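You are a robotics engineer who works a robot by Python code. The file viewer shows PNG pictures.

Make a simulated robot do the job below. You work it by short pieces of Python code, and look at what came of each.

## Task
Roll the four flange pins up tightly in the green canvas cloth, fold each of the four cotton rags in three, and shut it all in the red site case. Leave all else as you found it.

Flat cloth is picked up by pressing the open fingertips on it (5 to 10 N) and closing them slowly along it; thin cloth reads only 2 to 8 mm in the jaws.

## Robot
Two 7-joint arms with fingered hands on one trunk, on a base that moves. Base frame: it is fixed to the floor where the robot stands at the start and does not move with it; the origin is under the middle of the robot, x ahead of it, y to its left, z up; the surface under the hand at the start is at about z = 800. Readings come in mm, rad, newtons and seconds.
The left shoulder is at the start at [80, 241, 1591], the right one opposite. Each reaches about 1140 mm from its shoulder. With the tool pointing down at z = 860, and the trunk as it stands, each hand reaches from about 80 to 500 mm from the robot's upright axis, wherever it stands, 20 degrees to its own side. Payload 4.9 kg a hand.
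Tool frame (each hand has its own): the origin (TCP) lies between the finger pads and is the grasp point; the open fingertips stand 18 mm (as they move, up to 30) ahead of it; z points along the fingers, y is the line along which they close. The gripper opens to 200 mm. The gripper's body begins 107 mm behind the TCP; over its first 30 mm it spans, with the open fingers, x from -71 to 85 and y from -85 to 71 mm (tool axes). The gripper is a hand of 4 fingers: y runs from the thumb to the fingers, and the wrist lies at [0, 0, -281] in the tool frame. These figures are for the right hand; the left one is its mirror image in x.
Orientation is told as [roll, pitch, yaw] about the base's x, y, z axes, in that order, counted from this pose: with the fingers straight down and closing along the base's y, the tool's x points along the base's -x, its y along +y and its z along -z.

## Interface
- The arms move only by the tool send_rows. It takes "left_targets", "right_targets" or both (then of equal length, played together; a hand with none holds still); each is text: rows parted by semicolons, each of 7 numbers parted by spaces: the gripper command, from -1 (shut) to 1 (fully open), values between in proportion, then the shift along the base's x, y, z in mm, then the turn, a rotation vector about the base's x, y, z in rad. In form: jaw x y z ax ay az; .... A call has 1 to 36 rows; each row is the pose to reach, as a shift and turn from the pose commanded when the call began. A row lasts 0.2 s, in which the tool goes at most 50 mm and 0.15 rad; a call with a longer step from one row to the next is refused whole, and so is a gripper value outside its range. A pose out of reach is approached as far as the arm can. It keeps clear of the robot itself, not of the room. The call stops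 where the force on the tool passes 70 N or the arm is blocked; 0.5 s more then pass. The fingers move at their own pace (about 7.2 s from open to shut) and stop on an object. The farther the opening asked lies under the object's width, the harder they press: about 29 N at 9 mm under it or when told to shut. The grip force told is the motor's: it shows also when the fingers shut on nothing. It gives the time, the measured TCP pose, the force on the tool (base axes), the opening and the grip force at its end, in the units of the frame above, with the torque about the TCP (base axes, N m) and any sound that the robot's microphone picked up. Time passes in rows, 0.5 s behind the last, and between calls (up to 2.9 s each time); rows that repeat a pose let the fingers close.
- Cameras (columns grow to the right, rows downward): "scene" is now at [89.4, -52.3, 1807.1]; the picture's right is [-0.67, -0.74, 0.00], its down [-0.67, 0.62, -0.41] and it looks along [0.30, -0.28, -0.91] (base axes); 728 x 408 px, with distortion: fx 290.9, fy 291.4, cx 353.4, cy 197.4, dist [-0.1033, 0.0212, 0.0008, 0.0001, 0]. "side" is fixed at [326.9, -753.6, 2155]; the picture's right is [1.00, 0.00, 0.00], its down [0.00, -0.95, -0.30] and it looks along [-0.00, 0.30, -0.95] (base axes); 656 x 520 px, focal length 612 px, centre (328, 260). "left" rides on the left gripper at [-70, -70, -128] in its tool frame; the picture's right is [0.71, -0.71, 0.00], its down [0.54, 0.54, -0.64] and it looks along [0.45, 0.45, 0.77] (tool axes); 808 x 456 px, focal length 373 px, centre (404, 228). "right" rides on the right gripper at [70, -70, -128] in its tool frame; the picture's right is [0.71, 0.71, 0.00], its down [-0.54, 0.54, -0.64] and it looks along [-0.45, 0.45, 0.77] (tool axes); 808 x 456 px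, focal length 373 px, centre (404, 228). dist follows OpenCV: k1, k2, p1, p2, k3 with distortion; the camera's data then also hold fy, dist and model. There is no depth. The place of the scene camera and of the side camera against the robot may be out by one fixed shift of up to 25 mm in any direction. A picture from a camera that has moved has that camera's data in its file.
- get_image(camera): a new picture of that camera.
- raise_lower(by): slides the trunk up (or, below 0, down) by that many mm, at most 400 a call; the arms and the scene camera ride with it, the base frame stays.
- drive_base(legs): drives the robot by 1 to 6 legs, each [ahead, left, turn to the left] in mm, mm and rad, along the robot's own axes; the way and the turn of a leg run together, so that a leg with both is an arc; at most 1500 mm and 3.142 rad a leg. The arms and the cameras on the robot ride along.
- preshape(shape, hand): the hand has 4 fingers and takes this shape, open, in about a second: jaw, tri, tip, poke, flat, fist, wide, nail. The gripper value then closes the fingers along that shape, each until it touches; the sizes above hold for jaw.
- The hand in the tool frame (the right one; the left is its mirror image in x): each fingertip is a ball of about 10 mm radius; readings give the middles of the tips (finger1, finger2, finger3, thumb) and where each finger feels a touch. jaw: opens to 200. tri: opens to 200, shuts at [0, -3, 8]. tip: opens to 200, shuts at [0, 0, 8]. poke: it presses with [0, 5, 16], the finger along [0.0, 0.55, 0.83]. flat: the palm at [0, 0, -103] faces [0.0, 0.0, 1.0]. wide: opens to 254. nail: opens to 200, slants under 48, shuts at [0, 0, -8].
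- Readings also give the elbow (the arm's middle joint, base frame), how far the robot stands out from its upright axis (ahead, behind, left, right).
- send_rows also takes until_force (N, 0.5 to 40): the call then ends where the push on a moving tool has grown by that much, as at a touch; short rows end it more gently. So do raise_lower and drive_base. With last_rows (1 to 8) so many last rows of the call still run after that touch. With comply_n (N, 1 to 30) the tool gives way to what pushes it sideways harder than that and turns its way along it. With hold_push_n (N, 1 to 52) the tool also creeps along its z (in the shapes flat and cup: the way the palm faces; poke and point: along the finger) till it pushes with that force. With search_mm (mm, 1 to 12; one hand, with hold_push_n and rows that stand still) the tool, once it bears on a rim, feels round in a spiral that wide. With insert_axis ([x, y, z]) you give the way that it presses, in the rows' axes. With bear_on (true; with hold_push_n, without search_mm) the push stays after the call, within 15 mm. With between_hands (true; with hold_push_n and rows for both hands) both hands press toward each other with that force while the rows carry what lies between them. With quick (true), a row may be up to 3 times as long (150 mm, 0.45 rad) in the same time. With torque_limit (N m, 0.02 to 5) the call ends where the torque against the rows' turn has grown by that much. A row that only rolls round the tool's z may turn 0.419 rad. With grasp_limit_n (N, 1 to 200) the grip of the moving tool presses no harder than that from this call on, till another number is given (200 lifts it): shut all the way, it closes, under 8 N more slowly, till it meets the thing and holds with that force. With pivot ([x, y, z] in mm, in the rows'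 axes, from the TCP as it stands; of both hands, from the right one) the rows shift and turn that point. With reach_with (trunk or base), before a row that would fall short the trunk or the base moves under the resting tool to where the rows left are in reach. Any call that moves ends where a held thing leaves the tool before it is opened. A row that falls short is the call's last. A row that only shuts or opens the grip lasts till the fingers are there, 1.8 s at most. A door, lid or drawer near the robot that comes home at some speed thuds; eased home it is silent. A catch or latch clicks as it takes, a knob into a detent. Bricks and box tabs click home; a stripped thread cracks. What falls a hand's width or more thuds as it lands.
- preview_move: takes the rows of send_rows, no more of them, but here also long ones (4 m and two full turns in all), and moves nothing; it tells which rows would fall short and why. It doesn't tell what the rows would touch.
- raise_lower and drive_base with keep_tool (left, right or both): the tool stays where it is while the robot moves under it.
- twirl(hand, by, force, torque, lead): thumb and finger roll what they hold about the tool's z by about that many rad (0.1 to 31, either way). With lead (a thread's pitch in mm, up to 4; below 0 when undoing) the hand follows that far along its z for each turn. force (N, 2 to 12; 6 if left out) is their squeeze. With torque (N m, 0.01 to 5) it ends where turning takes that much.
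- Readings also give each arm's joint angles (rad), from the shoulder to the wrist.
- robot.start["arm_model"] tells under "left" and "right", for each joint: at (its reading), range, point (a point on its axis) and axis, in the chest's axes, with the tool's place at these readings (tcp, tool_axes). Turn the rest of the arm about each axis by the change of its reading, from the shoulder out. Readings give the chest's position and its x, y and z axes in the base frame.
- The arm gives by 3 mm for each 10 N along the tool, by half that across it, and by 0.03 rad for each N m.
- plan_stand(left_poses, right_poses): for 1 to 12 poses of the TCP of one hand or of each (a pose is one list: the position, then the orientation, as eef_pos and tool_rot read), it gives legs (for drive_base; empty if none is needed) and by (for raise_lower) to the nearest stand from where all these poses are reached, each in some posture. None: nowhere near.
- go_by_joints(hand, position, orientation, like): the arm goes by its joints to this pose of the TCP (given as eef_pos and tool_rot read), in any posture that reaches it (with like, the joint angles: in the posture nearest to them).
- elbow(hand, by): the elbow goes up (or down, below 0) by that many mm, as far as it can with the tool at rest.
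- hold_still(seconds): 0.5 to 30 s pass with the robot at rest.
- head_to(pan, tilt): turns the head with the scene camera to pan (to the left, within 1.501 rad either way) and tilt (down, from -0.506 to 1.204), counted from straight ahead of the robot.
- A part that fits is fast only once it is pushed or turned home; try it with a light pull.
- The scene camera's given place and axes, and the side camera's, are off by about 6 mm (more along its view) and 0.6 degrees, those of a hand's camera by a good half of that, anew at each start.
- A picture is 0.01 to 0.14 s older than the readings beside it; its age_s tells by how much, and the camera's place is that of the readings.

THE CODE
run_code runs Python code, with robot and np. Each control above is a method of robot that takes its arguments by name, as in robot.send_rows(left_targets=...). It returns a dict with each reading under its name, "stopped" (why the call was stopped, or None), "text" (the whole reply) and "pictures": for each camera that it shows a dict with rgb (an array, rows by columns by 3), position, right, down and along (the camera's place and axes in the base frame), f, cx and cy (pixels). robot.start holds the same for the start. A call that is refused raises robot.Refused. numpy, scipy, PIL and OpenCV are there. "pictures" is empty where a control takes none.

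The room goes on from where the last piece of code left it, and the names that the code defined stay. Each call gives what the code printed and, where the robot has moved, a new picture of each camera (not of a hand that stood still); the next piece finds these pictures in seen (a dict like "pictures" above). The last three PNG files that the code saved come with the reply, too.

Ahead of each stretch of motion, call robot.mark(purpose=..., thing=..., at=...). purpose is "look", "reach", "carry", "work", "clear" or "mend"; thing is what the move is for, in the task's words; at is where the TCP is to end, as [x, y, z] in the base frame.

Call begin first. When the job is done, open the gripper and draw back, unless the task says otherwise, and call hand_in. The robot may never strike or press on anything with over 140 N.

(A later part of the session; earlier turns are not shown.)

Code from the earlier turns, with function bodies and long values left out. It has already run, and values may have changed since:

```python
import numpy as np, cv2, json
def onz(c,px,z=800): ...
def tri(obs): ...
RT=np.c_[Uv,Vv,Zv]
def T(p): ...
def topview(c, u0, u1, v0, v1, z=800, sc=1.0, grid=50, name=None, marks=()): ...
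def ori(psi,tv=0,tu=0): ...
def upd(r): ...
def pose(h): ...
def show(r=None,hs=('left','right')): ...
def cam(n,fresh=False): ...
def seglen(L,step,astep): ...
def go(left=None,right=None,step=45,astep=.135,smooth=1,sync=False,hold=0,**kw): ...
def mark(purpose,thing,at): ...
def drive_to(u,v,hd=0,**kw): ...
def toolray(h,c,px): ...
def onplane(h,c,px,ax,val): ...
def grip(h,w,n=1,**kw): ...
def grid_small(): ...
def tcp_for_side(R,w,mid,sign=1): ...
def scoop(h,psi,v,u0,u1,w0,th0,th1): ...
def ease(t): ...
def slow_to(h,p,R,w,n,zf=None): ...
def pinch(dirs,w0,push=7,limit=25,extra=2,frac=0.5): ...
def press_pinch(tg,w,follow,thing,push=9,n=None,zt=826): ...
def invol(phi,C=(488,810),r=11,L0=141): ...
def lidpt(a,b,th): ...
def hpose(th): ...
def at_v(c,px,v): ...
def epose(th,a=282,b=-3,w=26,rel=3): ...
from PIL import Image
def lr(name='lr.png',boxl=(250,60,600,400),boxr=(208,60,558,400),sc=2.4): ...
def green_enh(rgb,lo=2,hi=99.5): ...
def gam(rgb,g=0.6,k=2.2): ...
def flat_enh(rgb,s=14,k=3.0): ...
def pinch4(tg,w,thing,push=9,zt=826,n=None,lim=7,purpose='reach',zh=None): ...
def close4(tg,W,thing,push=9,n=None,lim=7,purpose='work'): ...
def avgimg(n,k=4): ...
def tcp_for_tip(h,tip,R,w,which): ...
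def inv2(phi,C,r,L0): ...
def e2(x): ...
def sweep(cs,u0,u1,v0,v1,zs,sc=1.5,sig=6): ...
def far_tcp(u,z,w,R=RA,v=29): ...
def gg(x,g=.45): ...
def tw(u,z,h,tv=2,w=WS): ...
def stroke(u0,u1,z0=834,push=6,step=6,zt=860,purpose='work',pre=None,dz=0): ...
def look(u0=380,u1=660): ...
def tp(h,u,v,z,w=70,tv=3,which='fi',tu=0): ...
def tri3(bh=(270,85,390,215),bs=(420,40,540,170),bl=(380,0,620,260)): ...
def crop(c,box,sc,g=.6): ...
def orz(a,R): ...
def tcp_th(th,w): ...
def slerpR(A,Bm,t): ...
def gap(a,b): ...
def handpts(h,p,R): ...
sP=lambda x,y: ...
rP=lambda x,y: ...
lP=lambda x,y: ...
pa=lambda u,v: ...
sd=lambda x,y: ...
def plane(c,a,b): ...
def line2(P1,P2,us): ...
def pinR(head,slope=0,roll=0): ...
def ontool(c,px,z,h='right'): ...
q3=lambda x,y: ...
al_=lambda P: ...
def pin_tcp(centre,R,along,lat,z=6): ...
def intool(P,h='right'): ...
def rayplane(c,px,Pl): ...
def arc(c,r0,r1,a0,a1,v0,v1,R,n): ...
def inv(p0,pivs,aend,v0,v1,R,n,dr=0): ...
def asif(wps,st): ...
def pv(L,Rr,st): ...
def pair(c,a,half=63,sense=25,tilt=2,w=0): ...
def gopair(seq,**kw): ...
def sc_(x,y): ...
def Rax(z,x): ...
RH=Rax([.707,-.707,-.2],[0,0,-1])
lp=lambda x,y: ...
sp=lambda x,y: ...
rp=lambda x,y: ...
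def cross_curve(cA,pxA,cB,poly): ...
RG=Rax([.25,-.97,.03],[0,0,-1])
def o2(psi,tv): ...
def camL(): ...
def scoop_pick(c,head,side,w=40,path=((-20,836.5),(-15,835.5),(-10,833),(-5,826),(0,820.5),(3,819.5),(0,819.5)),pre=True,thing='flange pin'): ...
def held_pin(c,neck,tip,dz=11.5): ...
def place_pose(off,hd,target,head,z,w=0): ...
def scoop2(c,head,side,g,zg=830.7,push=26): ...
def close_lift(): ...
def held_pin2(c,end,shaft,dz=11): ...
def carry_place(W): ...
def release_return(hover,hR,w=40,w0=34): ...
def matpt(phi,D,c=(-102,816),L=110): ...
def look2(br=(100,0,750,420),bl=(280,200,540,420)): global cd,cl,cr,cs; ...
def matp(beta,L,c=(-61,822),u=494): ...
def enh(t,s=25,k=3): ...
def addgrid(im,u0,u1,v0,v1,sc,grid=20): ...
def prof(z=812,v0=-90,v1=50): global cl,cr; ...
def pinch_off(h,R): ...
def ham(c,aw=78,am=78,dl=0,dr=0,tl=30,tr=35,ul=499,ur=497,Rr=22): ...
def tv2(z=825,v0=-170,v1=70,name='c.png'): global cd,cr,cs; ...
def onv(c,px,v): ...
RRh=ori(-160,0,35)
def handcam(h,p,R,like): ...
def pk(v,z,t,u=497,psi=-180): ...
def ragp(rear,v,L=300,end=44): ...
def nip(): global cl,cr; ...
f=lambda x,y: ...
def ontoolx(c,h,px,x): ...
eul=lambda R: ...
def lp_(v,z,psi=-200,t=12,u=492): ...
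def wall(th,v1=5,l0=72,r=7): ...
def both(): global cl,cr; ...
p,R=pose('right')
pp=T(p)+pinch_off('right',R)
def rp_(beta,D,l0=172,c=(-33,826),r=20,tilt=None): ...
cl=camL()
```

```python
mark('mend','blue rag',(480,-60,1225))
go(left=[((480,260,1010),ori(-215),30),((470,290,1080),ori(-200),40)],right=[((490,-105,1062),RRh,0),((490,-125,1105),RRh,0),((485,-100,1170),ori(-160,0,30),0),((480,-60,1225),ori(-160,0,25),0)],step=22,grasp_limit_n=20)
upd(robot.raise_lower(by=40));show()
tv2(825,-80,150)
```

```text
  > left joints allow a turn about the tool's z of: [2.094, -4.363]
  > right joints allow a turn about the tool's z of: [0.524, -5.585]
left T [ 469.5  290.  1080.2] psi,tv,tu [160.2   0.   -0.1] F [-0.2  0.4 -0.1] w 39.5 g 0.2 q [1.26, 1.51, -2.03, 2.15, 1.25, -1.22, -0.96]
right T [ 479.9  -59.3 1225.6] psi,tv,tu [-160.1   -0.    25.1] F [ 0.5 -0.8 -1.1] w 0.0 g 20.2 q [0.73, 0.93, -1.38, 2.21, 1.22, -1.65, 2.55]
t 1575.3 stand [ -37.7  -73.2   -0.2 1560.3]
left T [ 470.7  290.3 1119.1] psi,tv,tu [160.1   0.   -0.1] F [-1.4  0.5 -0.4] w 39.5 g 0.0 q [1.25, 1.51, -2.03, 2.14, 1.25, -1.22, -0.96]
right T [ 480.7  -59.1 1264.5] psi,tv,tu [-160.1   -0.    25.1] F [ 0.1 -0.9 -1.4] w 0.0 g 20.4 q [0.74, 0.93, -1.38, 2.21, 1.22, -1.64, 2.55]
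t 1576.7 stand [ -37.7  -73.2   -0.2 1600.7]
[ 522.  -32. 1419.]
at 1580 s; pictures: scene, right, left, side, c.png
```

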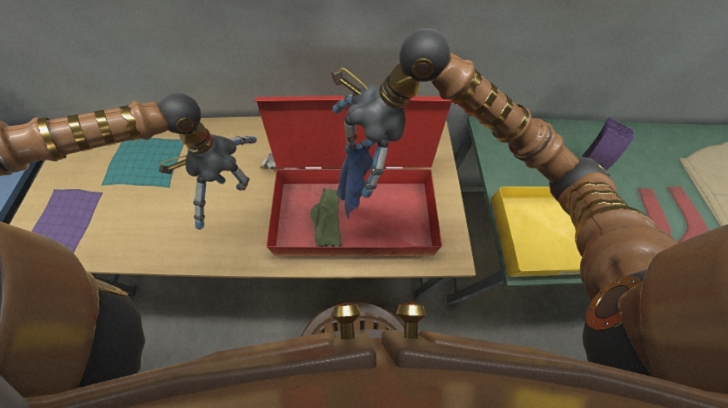

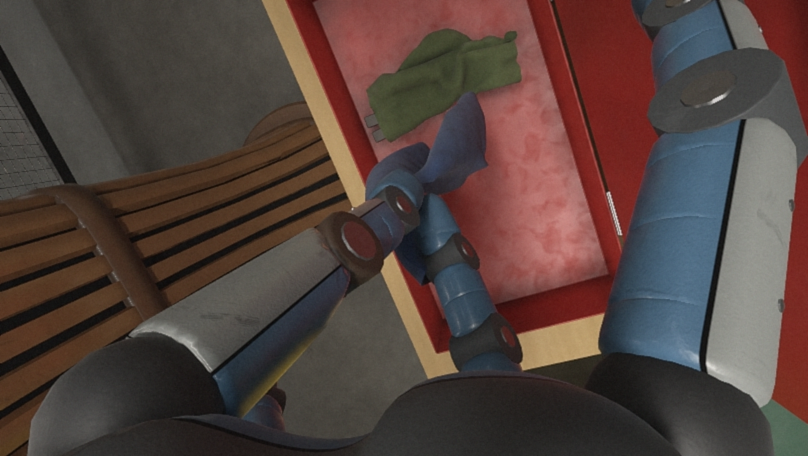

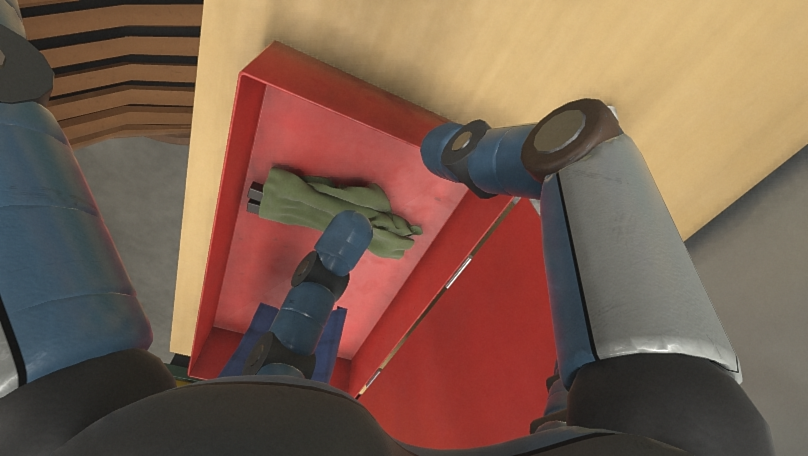

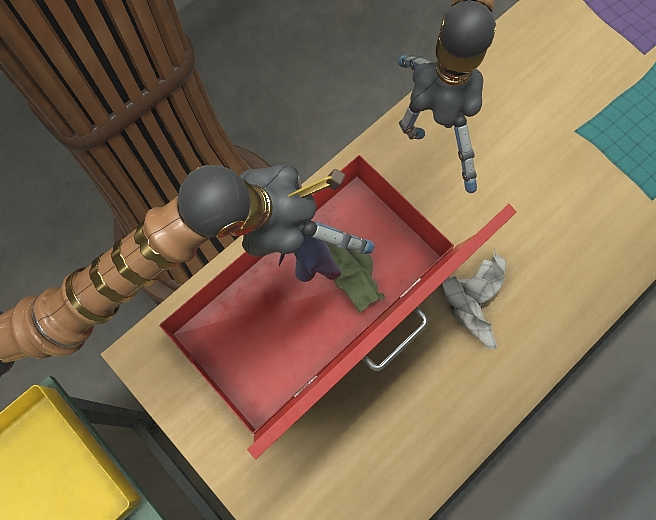

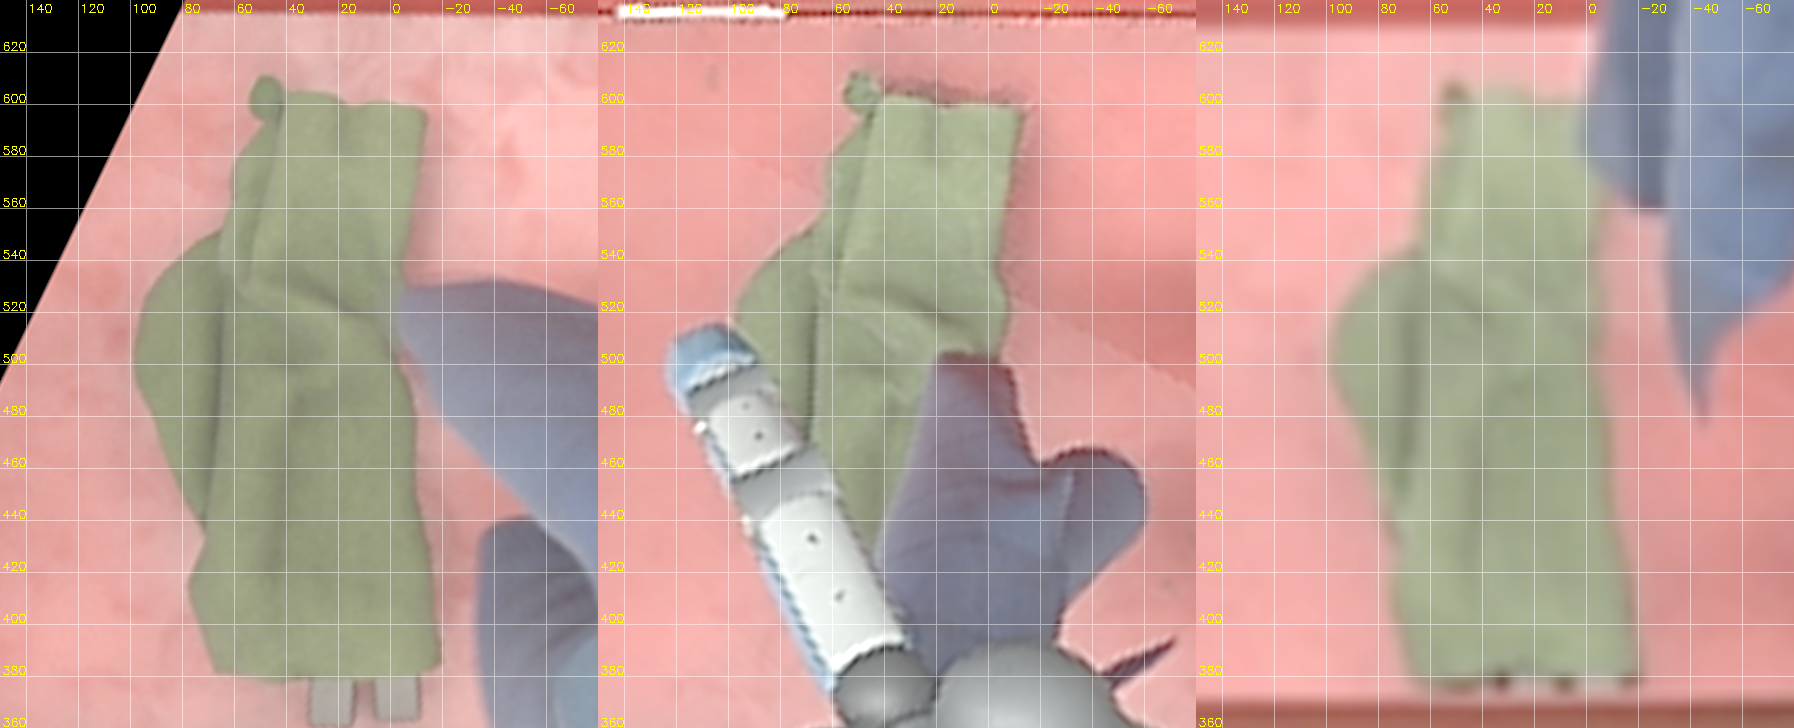

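```python
mark('carry','blue rag',(480,395,1265))
drive_to(-42,380,0)
cs=avgimg('scene',6);cl=camL();cr=avgimg('right',3);cd=avgimg('side',4)
Image.fromarray(crop(cs,(200,0,520,290),4.5)).save('a.png')
Image.fromarray(gg(topview(cs,250,1020,-100,1300,z=800,sc=1.2,grid=50),.7)).save('c.png')
```

```text
left T [ 461.4  735.3 1120.7] psi,tv,tu [160.4   0.   -0. ] F [-2.   1.1 -0.3] w 39.5 g 0.1 q [1.25, 1.51, -2.03, 2.14, 1.25, -1.22, -0.96]
right T [ 472.9  386.1 1265. ] psi,tv,tu [-159.8    0.    25.3] F [-0.2  0.3 -0.4] w 0.0 g 19.7 q [0.74, 0.93, -1.38, 2.21, 1.22, -1.64, 2.55]
t 1582.9 stand [ -47.3  371.9    0.3 1600.8]
at 1587 s; pictures: scene, right, left, side, a.png, c.png
```

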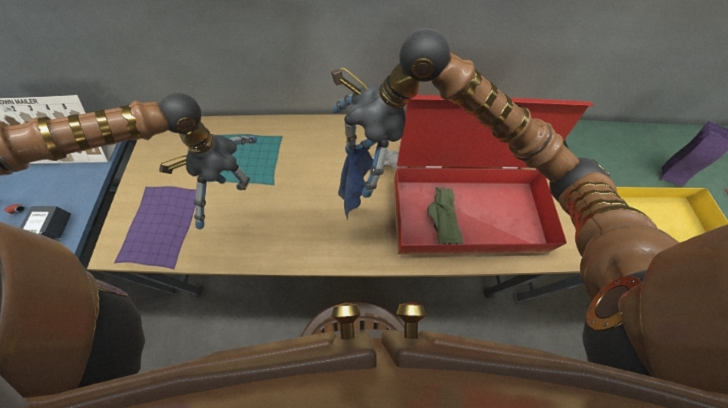

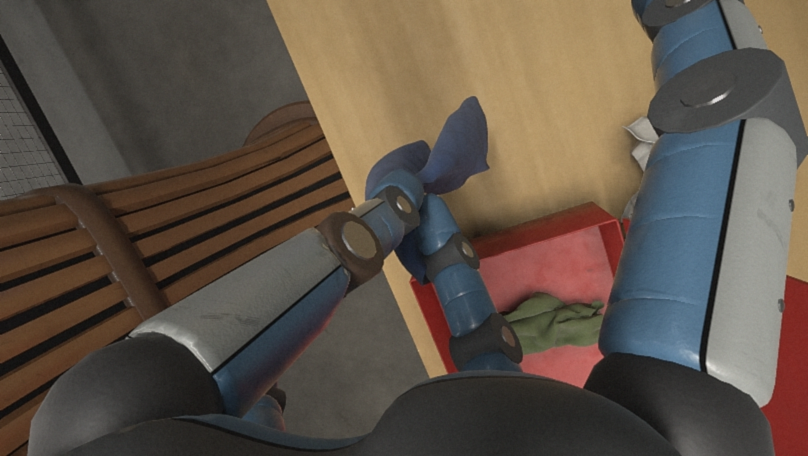

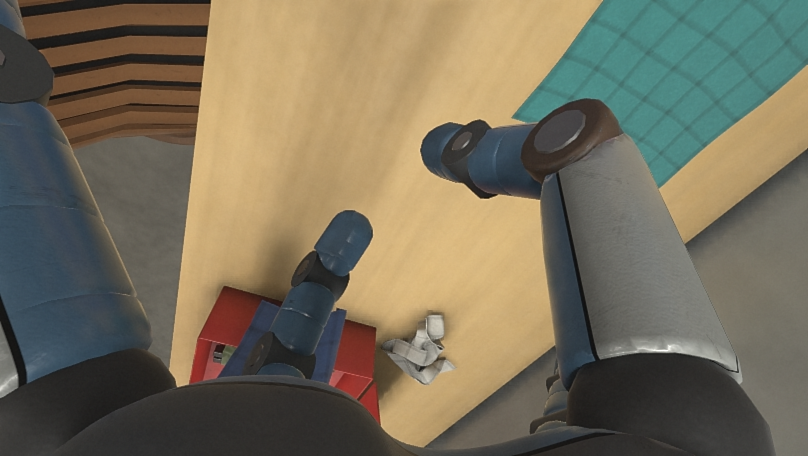

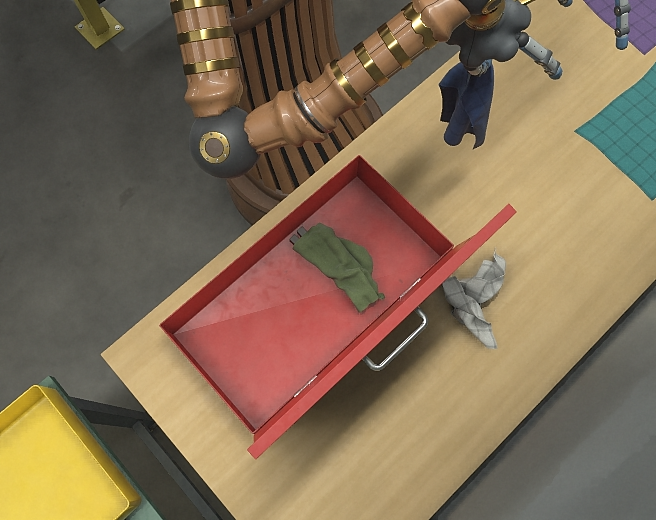

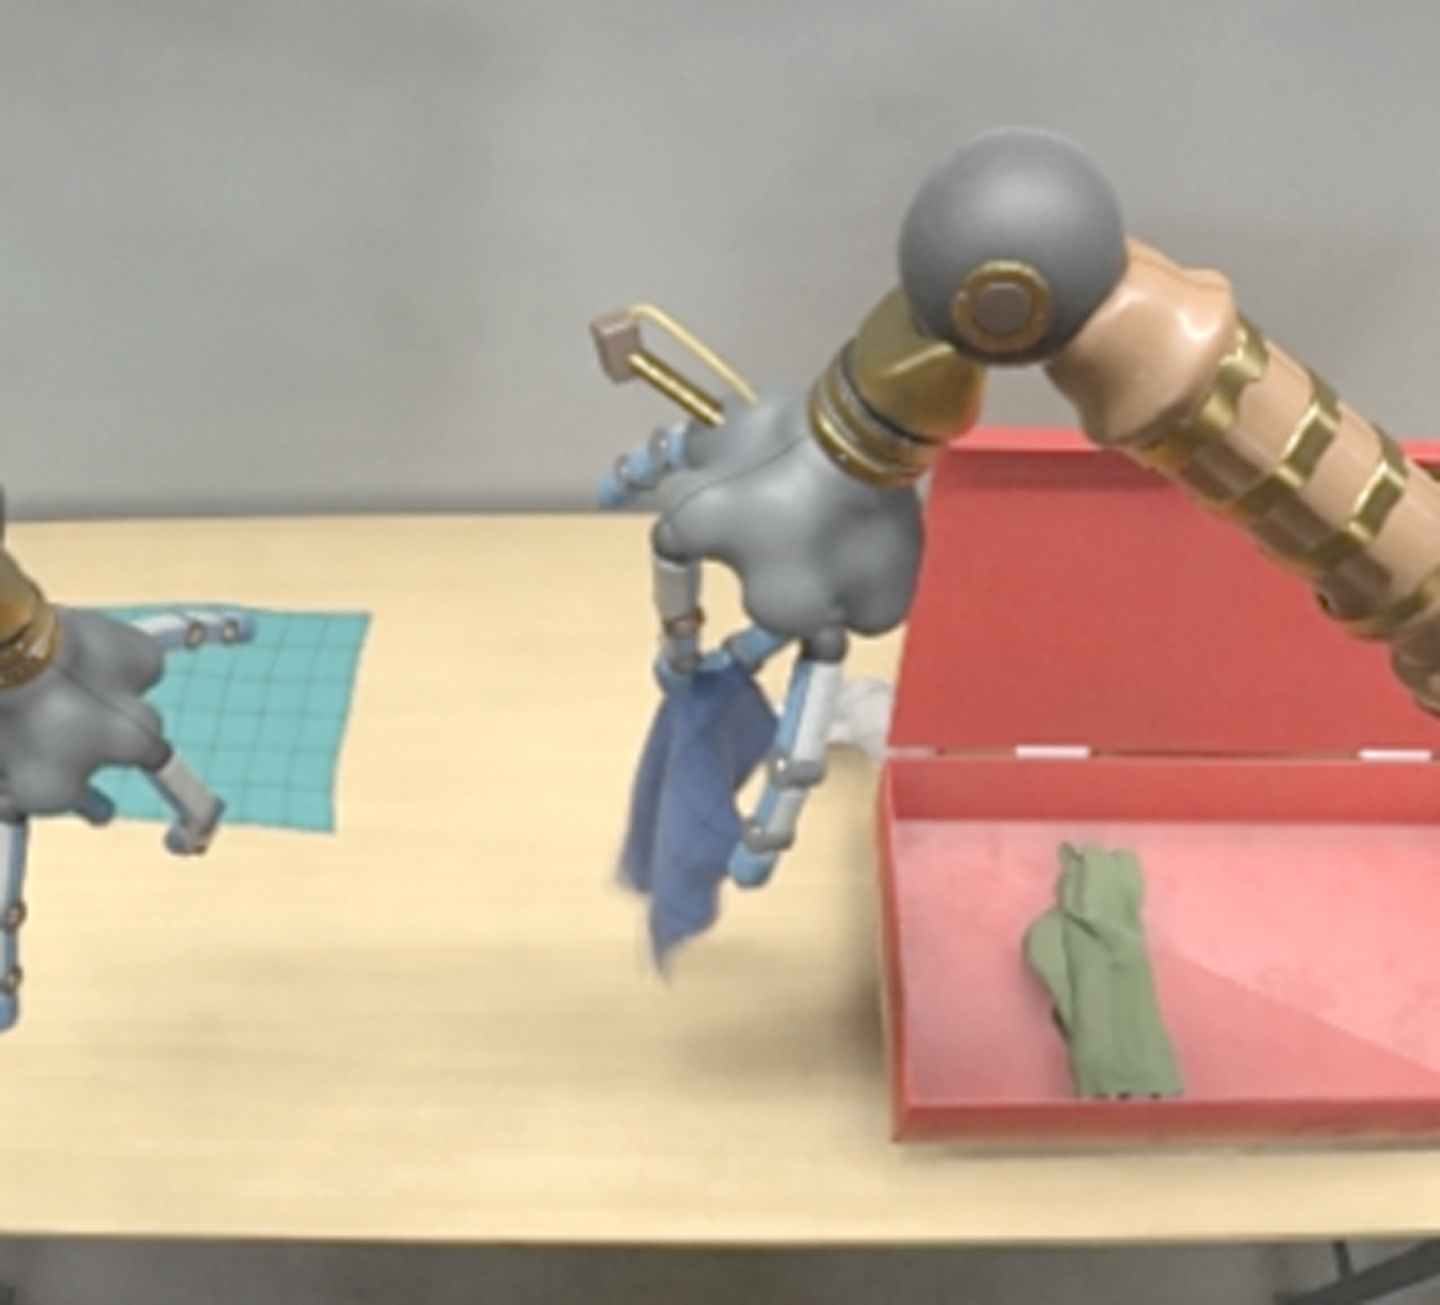

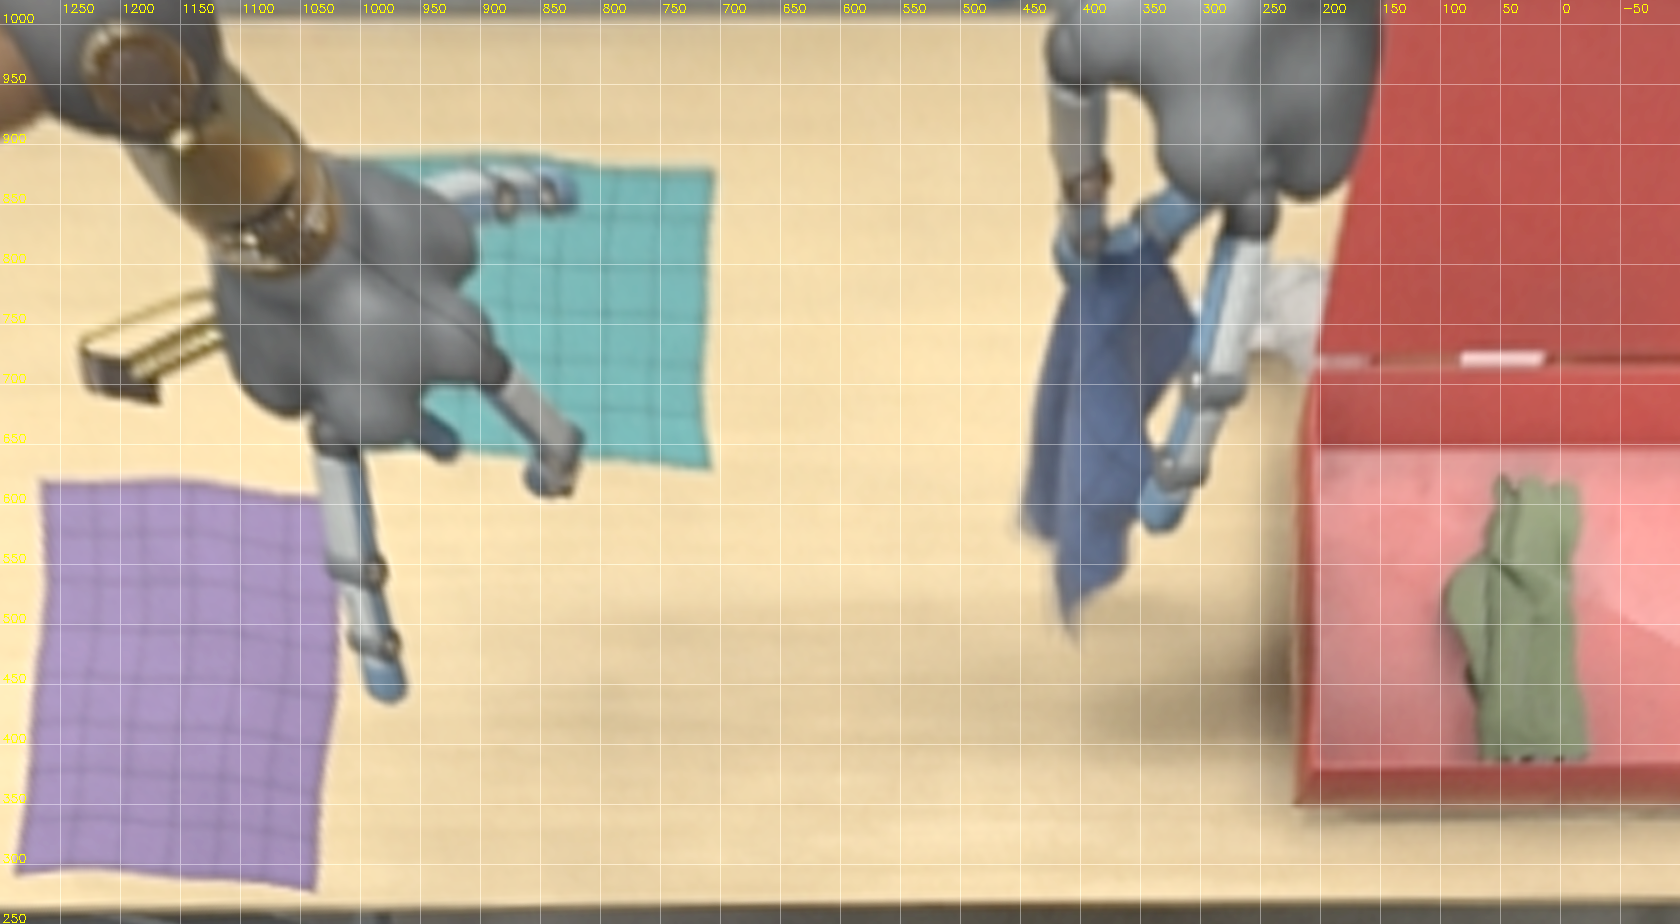

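```python
print((RT.T@RG).round(2),(RT.T@RH).round(2))
cs=cam('scene',True);cl=camL();cr=cam('right',True);cd=cam('side',True)
Image.fromarray(np.hstack([crop(cd,(420,50,520,170),7),crop(cs,(325,135,395,225),840/90)[:840]])).save('a.png')
for d in [(0.35,-.9,-.25),(0.6,-.75,-.25)]:
    R=Rax(d,[0,0,-1]);z=np.array(d)/np.linalg.norm(d)
    go(left=[(np.array([440,420,1020.])-z*150,R,42),((440,420,1020),R,42)],preview=True)
```

```text
[[ 0.   1.   0.2]
 [-0.   0.2 -1. ]
 [-1.   0.   0. ]] [[-0.1  0.7  0.7]
 [ 0.1  0.7 -0.7]
 [-1.   0.  -0.2]]
every row is in reach
left fingertips at the last pose, as now bent (base frame): [[598.0, -54.0, 1164.0], [632.0, -52.0, 1018.0], [630.0, 12.0, 881.0], [578.0, -26.0, 1017.0]]
left hand would fall short: row 20, 21, 22, 23, 24, 25, 26 (row 20: joint 1, 3 at its end (1 is at the shoulder); short by 3.0 mm and 0.035 rad; another posture of the arm reaches the last pose; with reach_with the robot looks for a place from which the rows are in reach)
left fingertips at the last pose, as now bent (base frame): [[605.0, -56.0, 1164.0], [637.0, -44.0, 1017.0], [616.0, 17.0, 881.0], [578.0, -35.0, 1017.0]]
at 1587 s; pictures: scene, side, a.png
```

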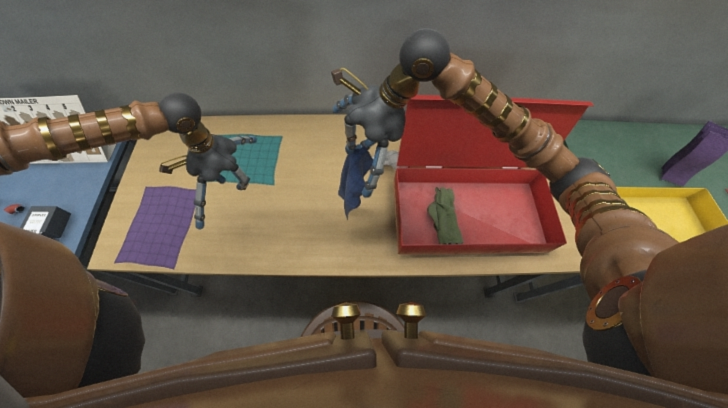

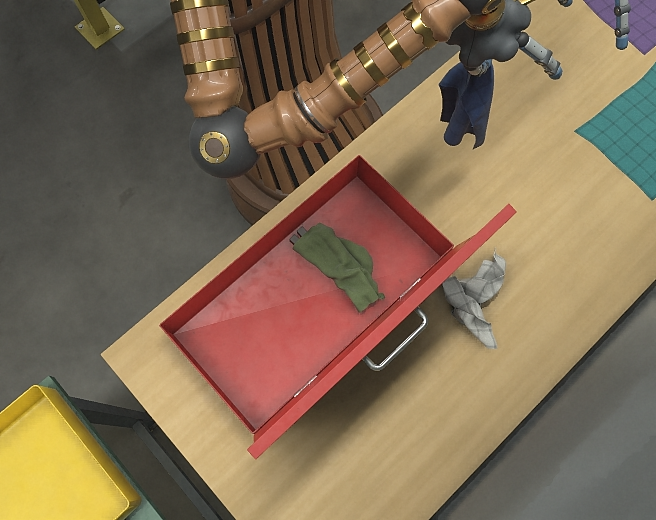

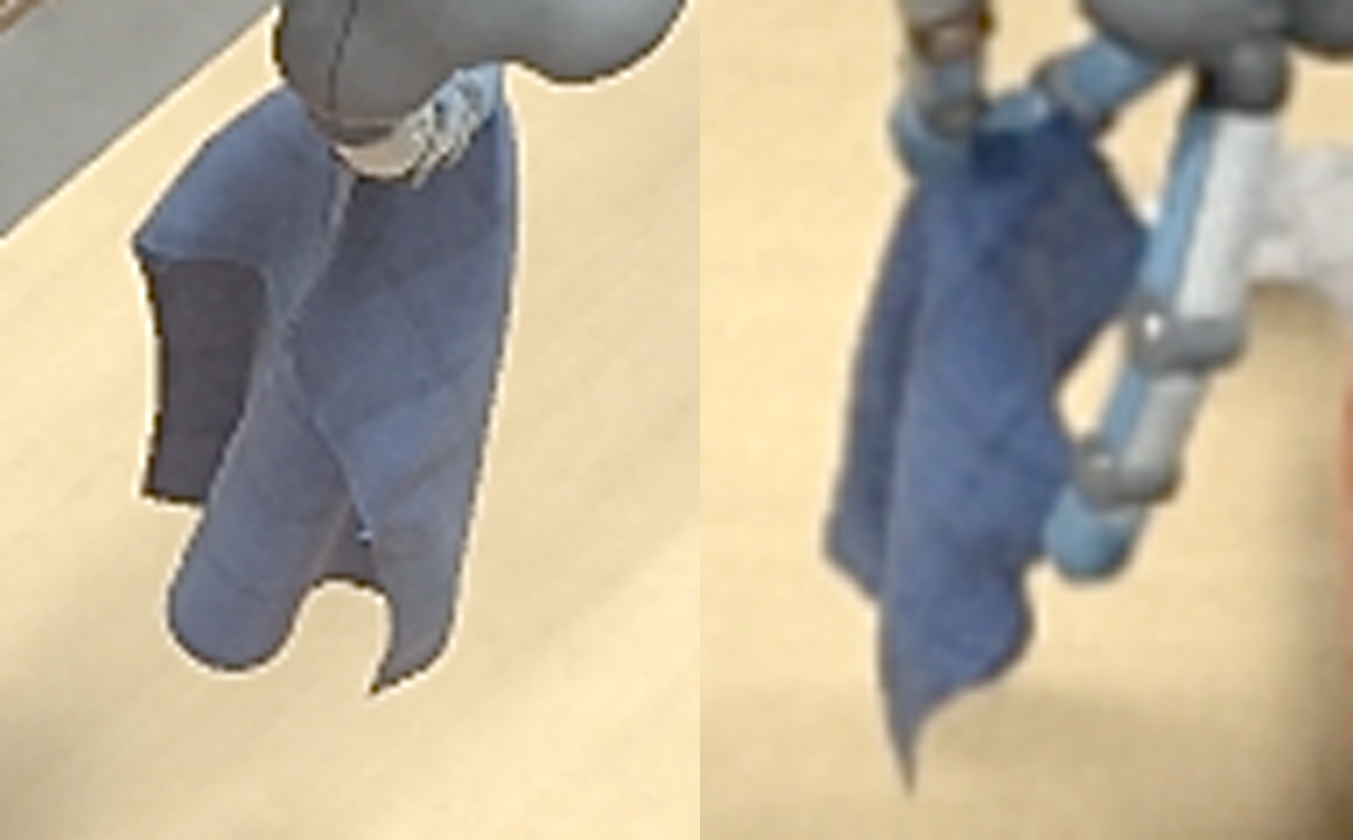

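```python
q=tri([(cd,(440.7,120.7)),(cs,(347.3,220.2))]);print(q)
qq=q[0] if isinstance(q,tuple) else q
print(T(qq))
for z in (930,945,960,975):print(z,[T(onz(cd,px,z)).round(0) for px in [(440.7,120.7),(473.1,149.3),(482,143),(475,134),(465,133),(452,145),(444,137)]])
p=T(pose('right')[0]);print(p)
```

```text
(array([582.1, -29.9, 940.3]), [2.1, 2.1])
[420.2 403.9 940.3]
930 [array([418., 411., 930.]), array([518., 412., 930.]), array([521., 438., 930.]), array([495., 443., 930.]), array([478., 429., 930.]), array([478., 385., 930.]), array([452., 387., 930.])]
945 [array([423., 403., 945.]), array([521., 404., 945.]), array([524., 430., 945.]), array([498., 435., 945.]), array([481., 420., 945.]), array([482., 377., 945.]), array([456., 379., 945.])]
960 [array([427., 395., 960.]), array([524., 395., 960.]), array([527., 421., 960.]), array([502., 426., 960.]), array([485., 412., 960.]), array([485., 369., 960.]), array([460., 371., 960.])]
975 [array([431., 387., 975.]), array([527., 387., 975.]), array([530., 412., 975.]), array([505., 417., 975.]), array([488., 403., 975.]), array([489., 361., 975.]), array([464., 363., 975.])]
[ 472.9  386.1 1265. ]
at 1587 s; pictures: none, as the robot has not moved
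```

```python
Rh1=orz(-28,ori(-160,0,25))
go(right=[((500,430,1310),Rh1,0)],preview=True)
for d in [(0.5,-.85,-.1),(0.6,-.8,-.1),(0.6,-.8,0.1)]:
    R=Rax(d,[0,0,-1]);z=np.array(d)/np.linalg.norm(d)
    go(left=[(np.array([475,460,1030.])-z*120,R,42),((475,460,1030),R,42)],preview=True)
```

```text
every row is in reach
right fingertips at the last pose, as now bent (base frame): [[722.0, -164.0, 1321.0], [649.0, -76.0, 1291.0], [596.0, 27.0, 1288.0], [661.0, -68.0, 1302.0]]
every row is in reach
left fingertips at the last pose, as now bent (base frame): [[661.0, -32.0, 1176.0], [688.0, -46.0, 1029.0], [670.0, -4.0, 886.0], [631.0, -29.0, 1029.0]]
every row is in reach
left fingertips at the last pose, as now bent (base frame): [[661.0, -32.0, 1176.0], [690.0, -43.0, 1029.0], [666.0, -3.0, 886.0], [631.0, -33.0, 1029.0]]
left hand would fall short: row 22, 23, 24 (row 22: joint 1, 5 at its end (1 is at the shoulder); short by 14.0 mm and 0.122 rad; another posture of the arm reaches the last pose; with reach_with the robot looks for a place from which the rows are in reach)
left fingertips at the last pose, as now bent (base frame): [[666.0, -3.0, 1173.0], [690.0, -43.0, 1030.0], [661.0, -32.0, 883.0], [631.0, -33.0, 1030.0]]
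at 1587 s; pictures: scene, side
```

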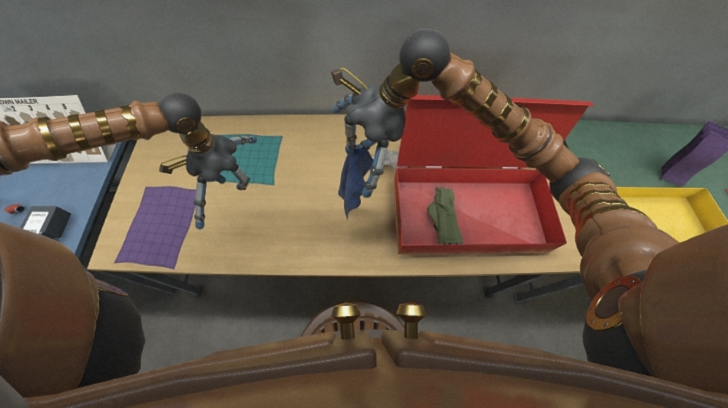

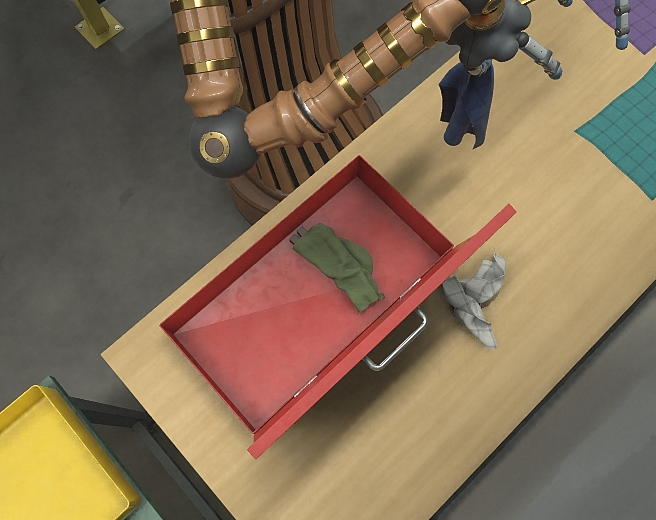

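```python
dz=np.array([.6,-.8,-.1]);dz/=np.linalg.norm(dz);RG=Rax(dz,[0,0,-1])
pre=np.array([462,471,1025.])-dz*95
mark('reach','blue rag',pre)
go(left=[(pre-dz*40,RG,42),(pre,RG,42)],right=[((490,410,1295),orz(-15,ori(-160,0,25)),0),((500,430,1310),Rh1,0)],step=30,astep=.11,smooth=2,hold=3)
def hang():
    global cs,cl,cr,cd
    cs=cam('scene',True);cl=cam('left',True);cl['cx']-=11;cr=cam('right',True);cd=cam('side',True)
hang()
Image.fromarray(cv2.resize(gg(cl['rgb'],.7),None,fx=2,fy=2,interpolation=cv2.INTER_CUBIC)).save('a.png')
Image.fromarray(np.hstack([crop(cd,(440,10,560,150),6),crop(cs,(290,110,410,250),6)])).save('b.png')
```

```text
> left hand out of reach, approached as far as the arm can: row 26 (row 26: joint 1, 5 at its end (1 is at the shoulder); short by 5.0 mm and 0.052 rad)
  > left joints allow a turn about the tool's z of: [2.094, -3.84]
  > right joints allow a turn about the tool's z of: [0.0, -6.283]
left T [ 388.2  585.4 1041.6] psi,tv,tu [-90.5 -30.7 -81. ] F [-2.1 -1.5  1.2] w 41.4 g 0.0 q [1.86, 1.01, -2.52, 1.8, 2.85, -0.64, -0.92]
right T [ 498.7  427.8 1308. ] psi,tv,tu [176.1 -10.7  22.8] F [ 0.1  0.4 -0.6] w 0.0 g 20.1 q [0.5, 0.82, -1.16, 2.24, 0.96, -1.86, 3.02]
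t 1593.2 stand [ -47.3  372.     0.3 1600.3]
at 1594 s; pictures: scene, right, left, side, a.png, b.png
```

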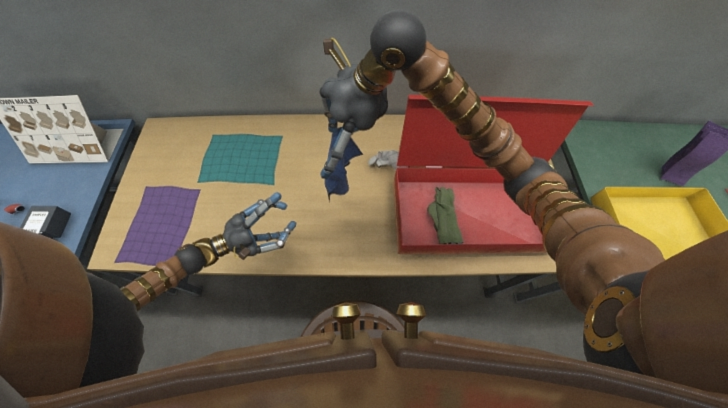

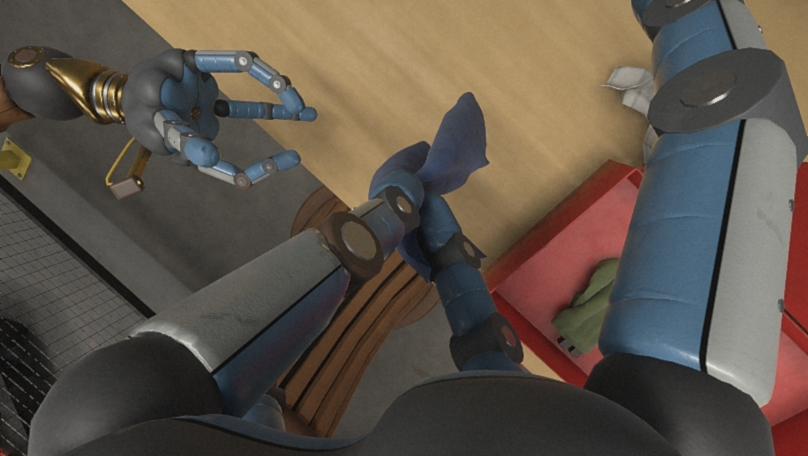

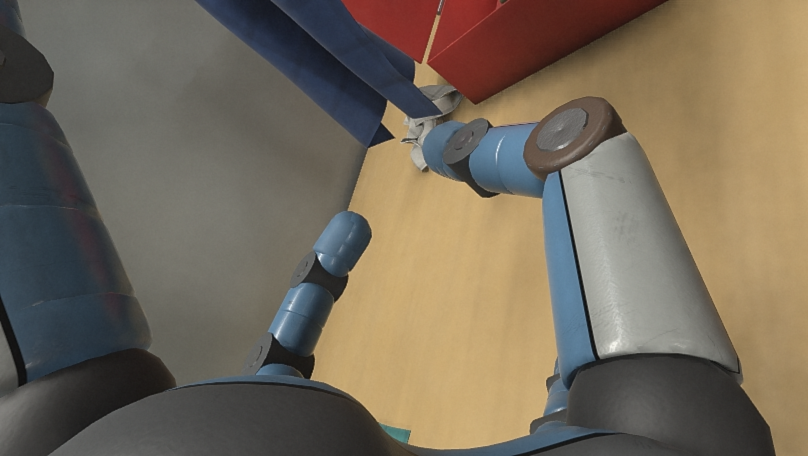

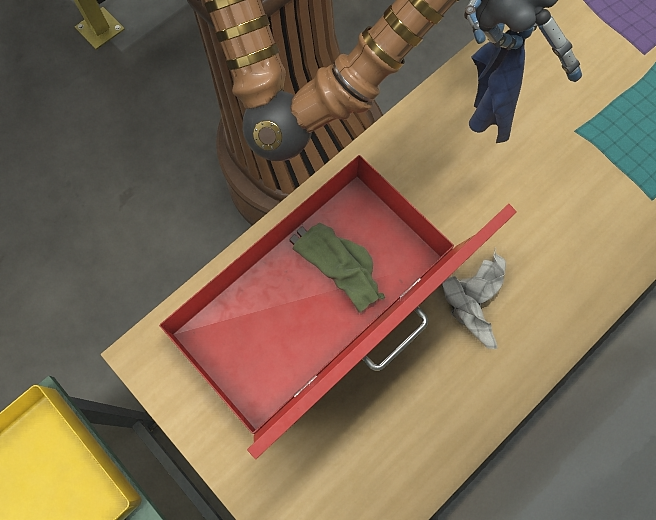

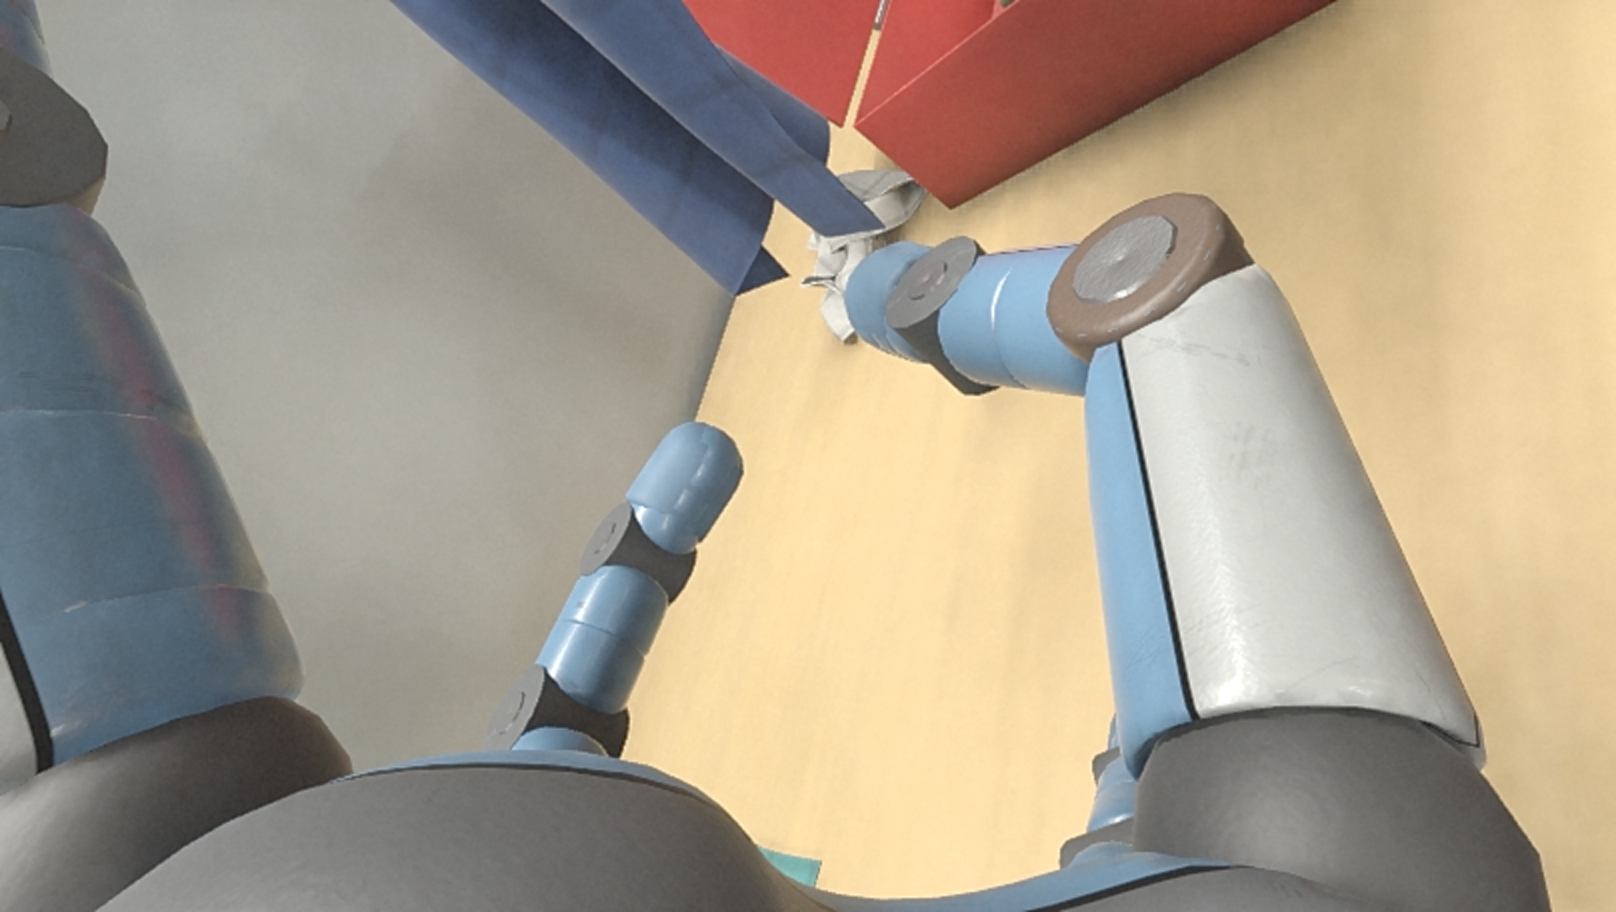

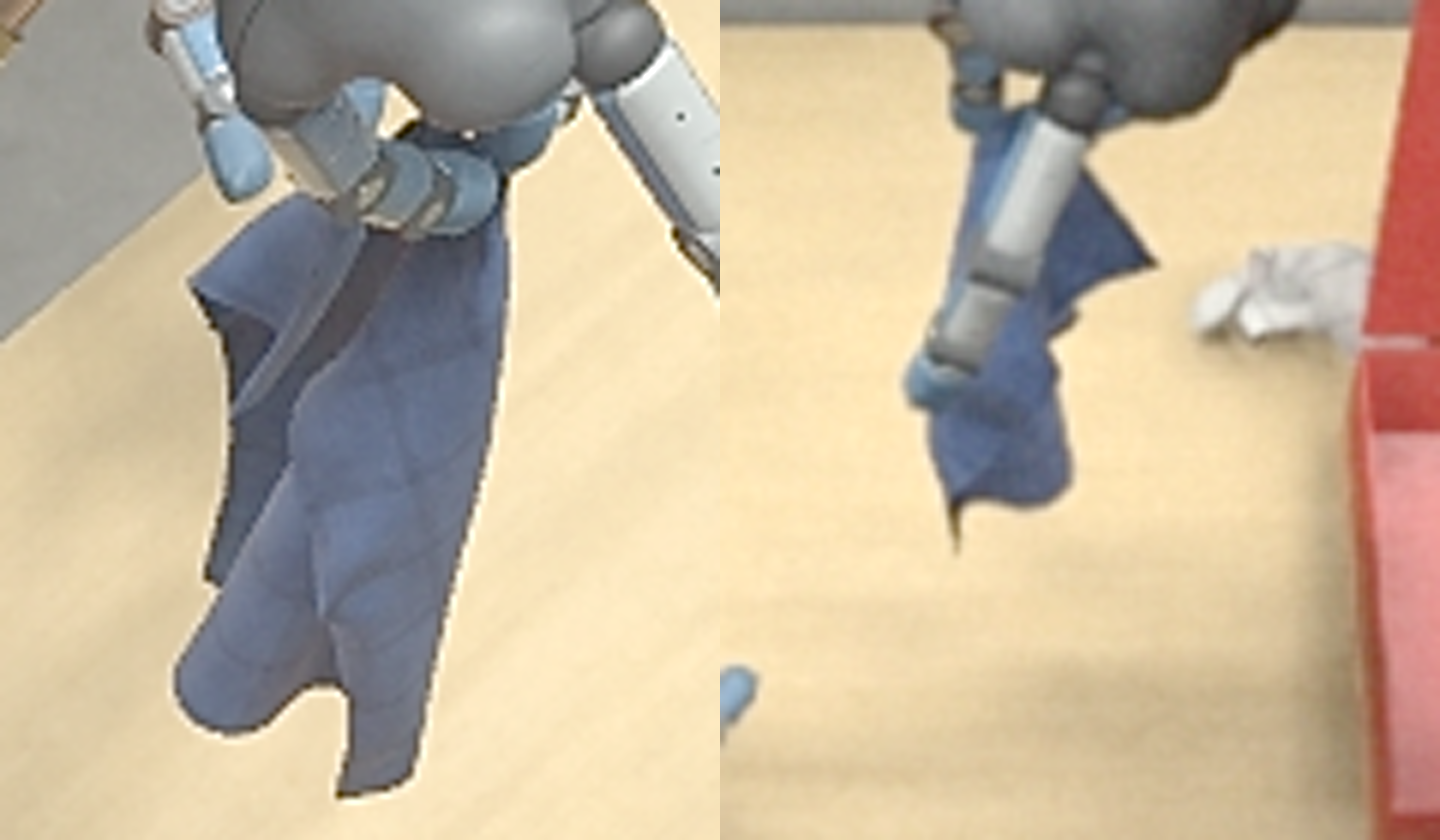

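```python
def t3(*o):
    p,e=tri(list(o));print(T(p).round(0),e);return T(p)
A=t3((cl,(441,115)),(cs,(329.5,202.2)),(cd,(474.2,106.7)))
print(cross_curve(cl,(410,117),cs,[(329.5,202),(328,192),(325,184)]))
for px in [(400,72),(375,42),(425,95)]:
    print(cross_curve(cl,px,cd,[(474.2,106.7),(478,85),(478,72),(474,58)]))
Bc=t3((cl,(395,138)),(cd,(496.5,143)))
print(T(cl['position']))
```

```text
[459. 459. 983.] [5.6, 3.4, 2.5]
(array([471.6, 461.1, 996.4]), np.float64(0.0))
(array([ 402.4,  501.8, 1051.2]), np.float64(0.0))
(array([ 408.6,  490.2, 1067.5]), np.float64(0.1))
(array([ 392.5,  513.4, 1038.6]), np.float64(0.3))
[546. 436. 966.] [5.7, 5.7]
[ 261.7  646.8 1121.8]
at 1594 s; pictures: none, as the robot has not moved
```

```python
dz=np.array([.48,-.85,-.22]);dz/=np.linalg.norm(dz);RG=Rax(dz,[0,0,-1])
g=np.array([468,457,1018.])
mark('reach','blue rag',g)
go(left=[(g-dz*60,RG,46),(g,RG,46)],step=18,smooth=1,hold=1)
hang()
Image.fromarray(cv2.resize(gg(cl['rgb'],.7),None,fx=2,fy=2,interpolation=cv2.INTER_CUBIC)).save('a.png')
Image.fromarray(np.hstack([crop(cd,(440,10,560,150),6),crop(cs,(290,110,410,250),6)])).save('b.png')
```

```text
> left joints allow a turn about the tool's z of: [2.793, -3.665]
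left T [ 468.2  457.1 1018.1] psi,tv,tu [-82.9 -28.7 -75.3] F [-1.5 -2.7  1.3] w 44.9 g 0.0 q [1.63, 0.82, -2.41, 1.79, 2.54, -0.36, -0.52]
t 1596.2 stand [ -47.3  372.     0.3 1600.7]
at 1598 s; pictures: scene, left, side, a.png, b.png
```

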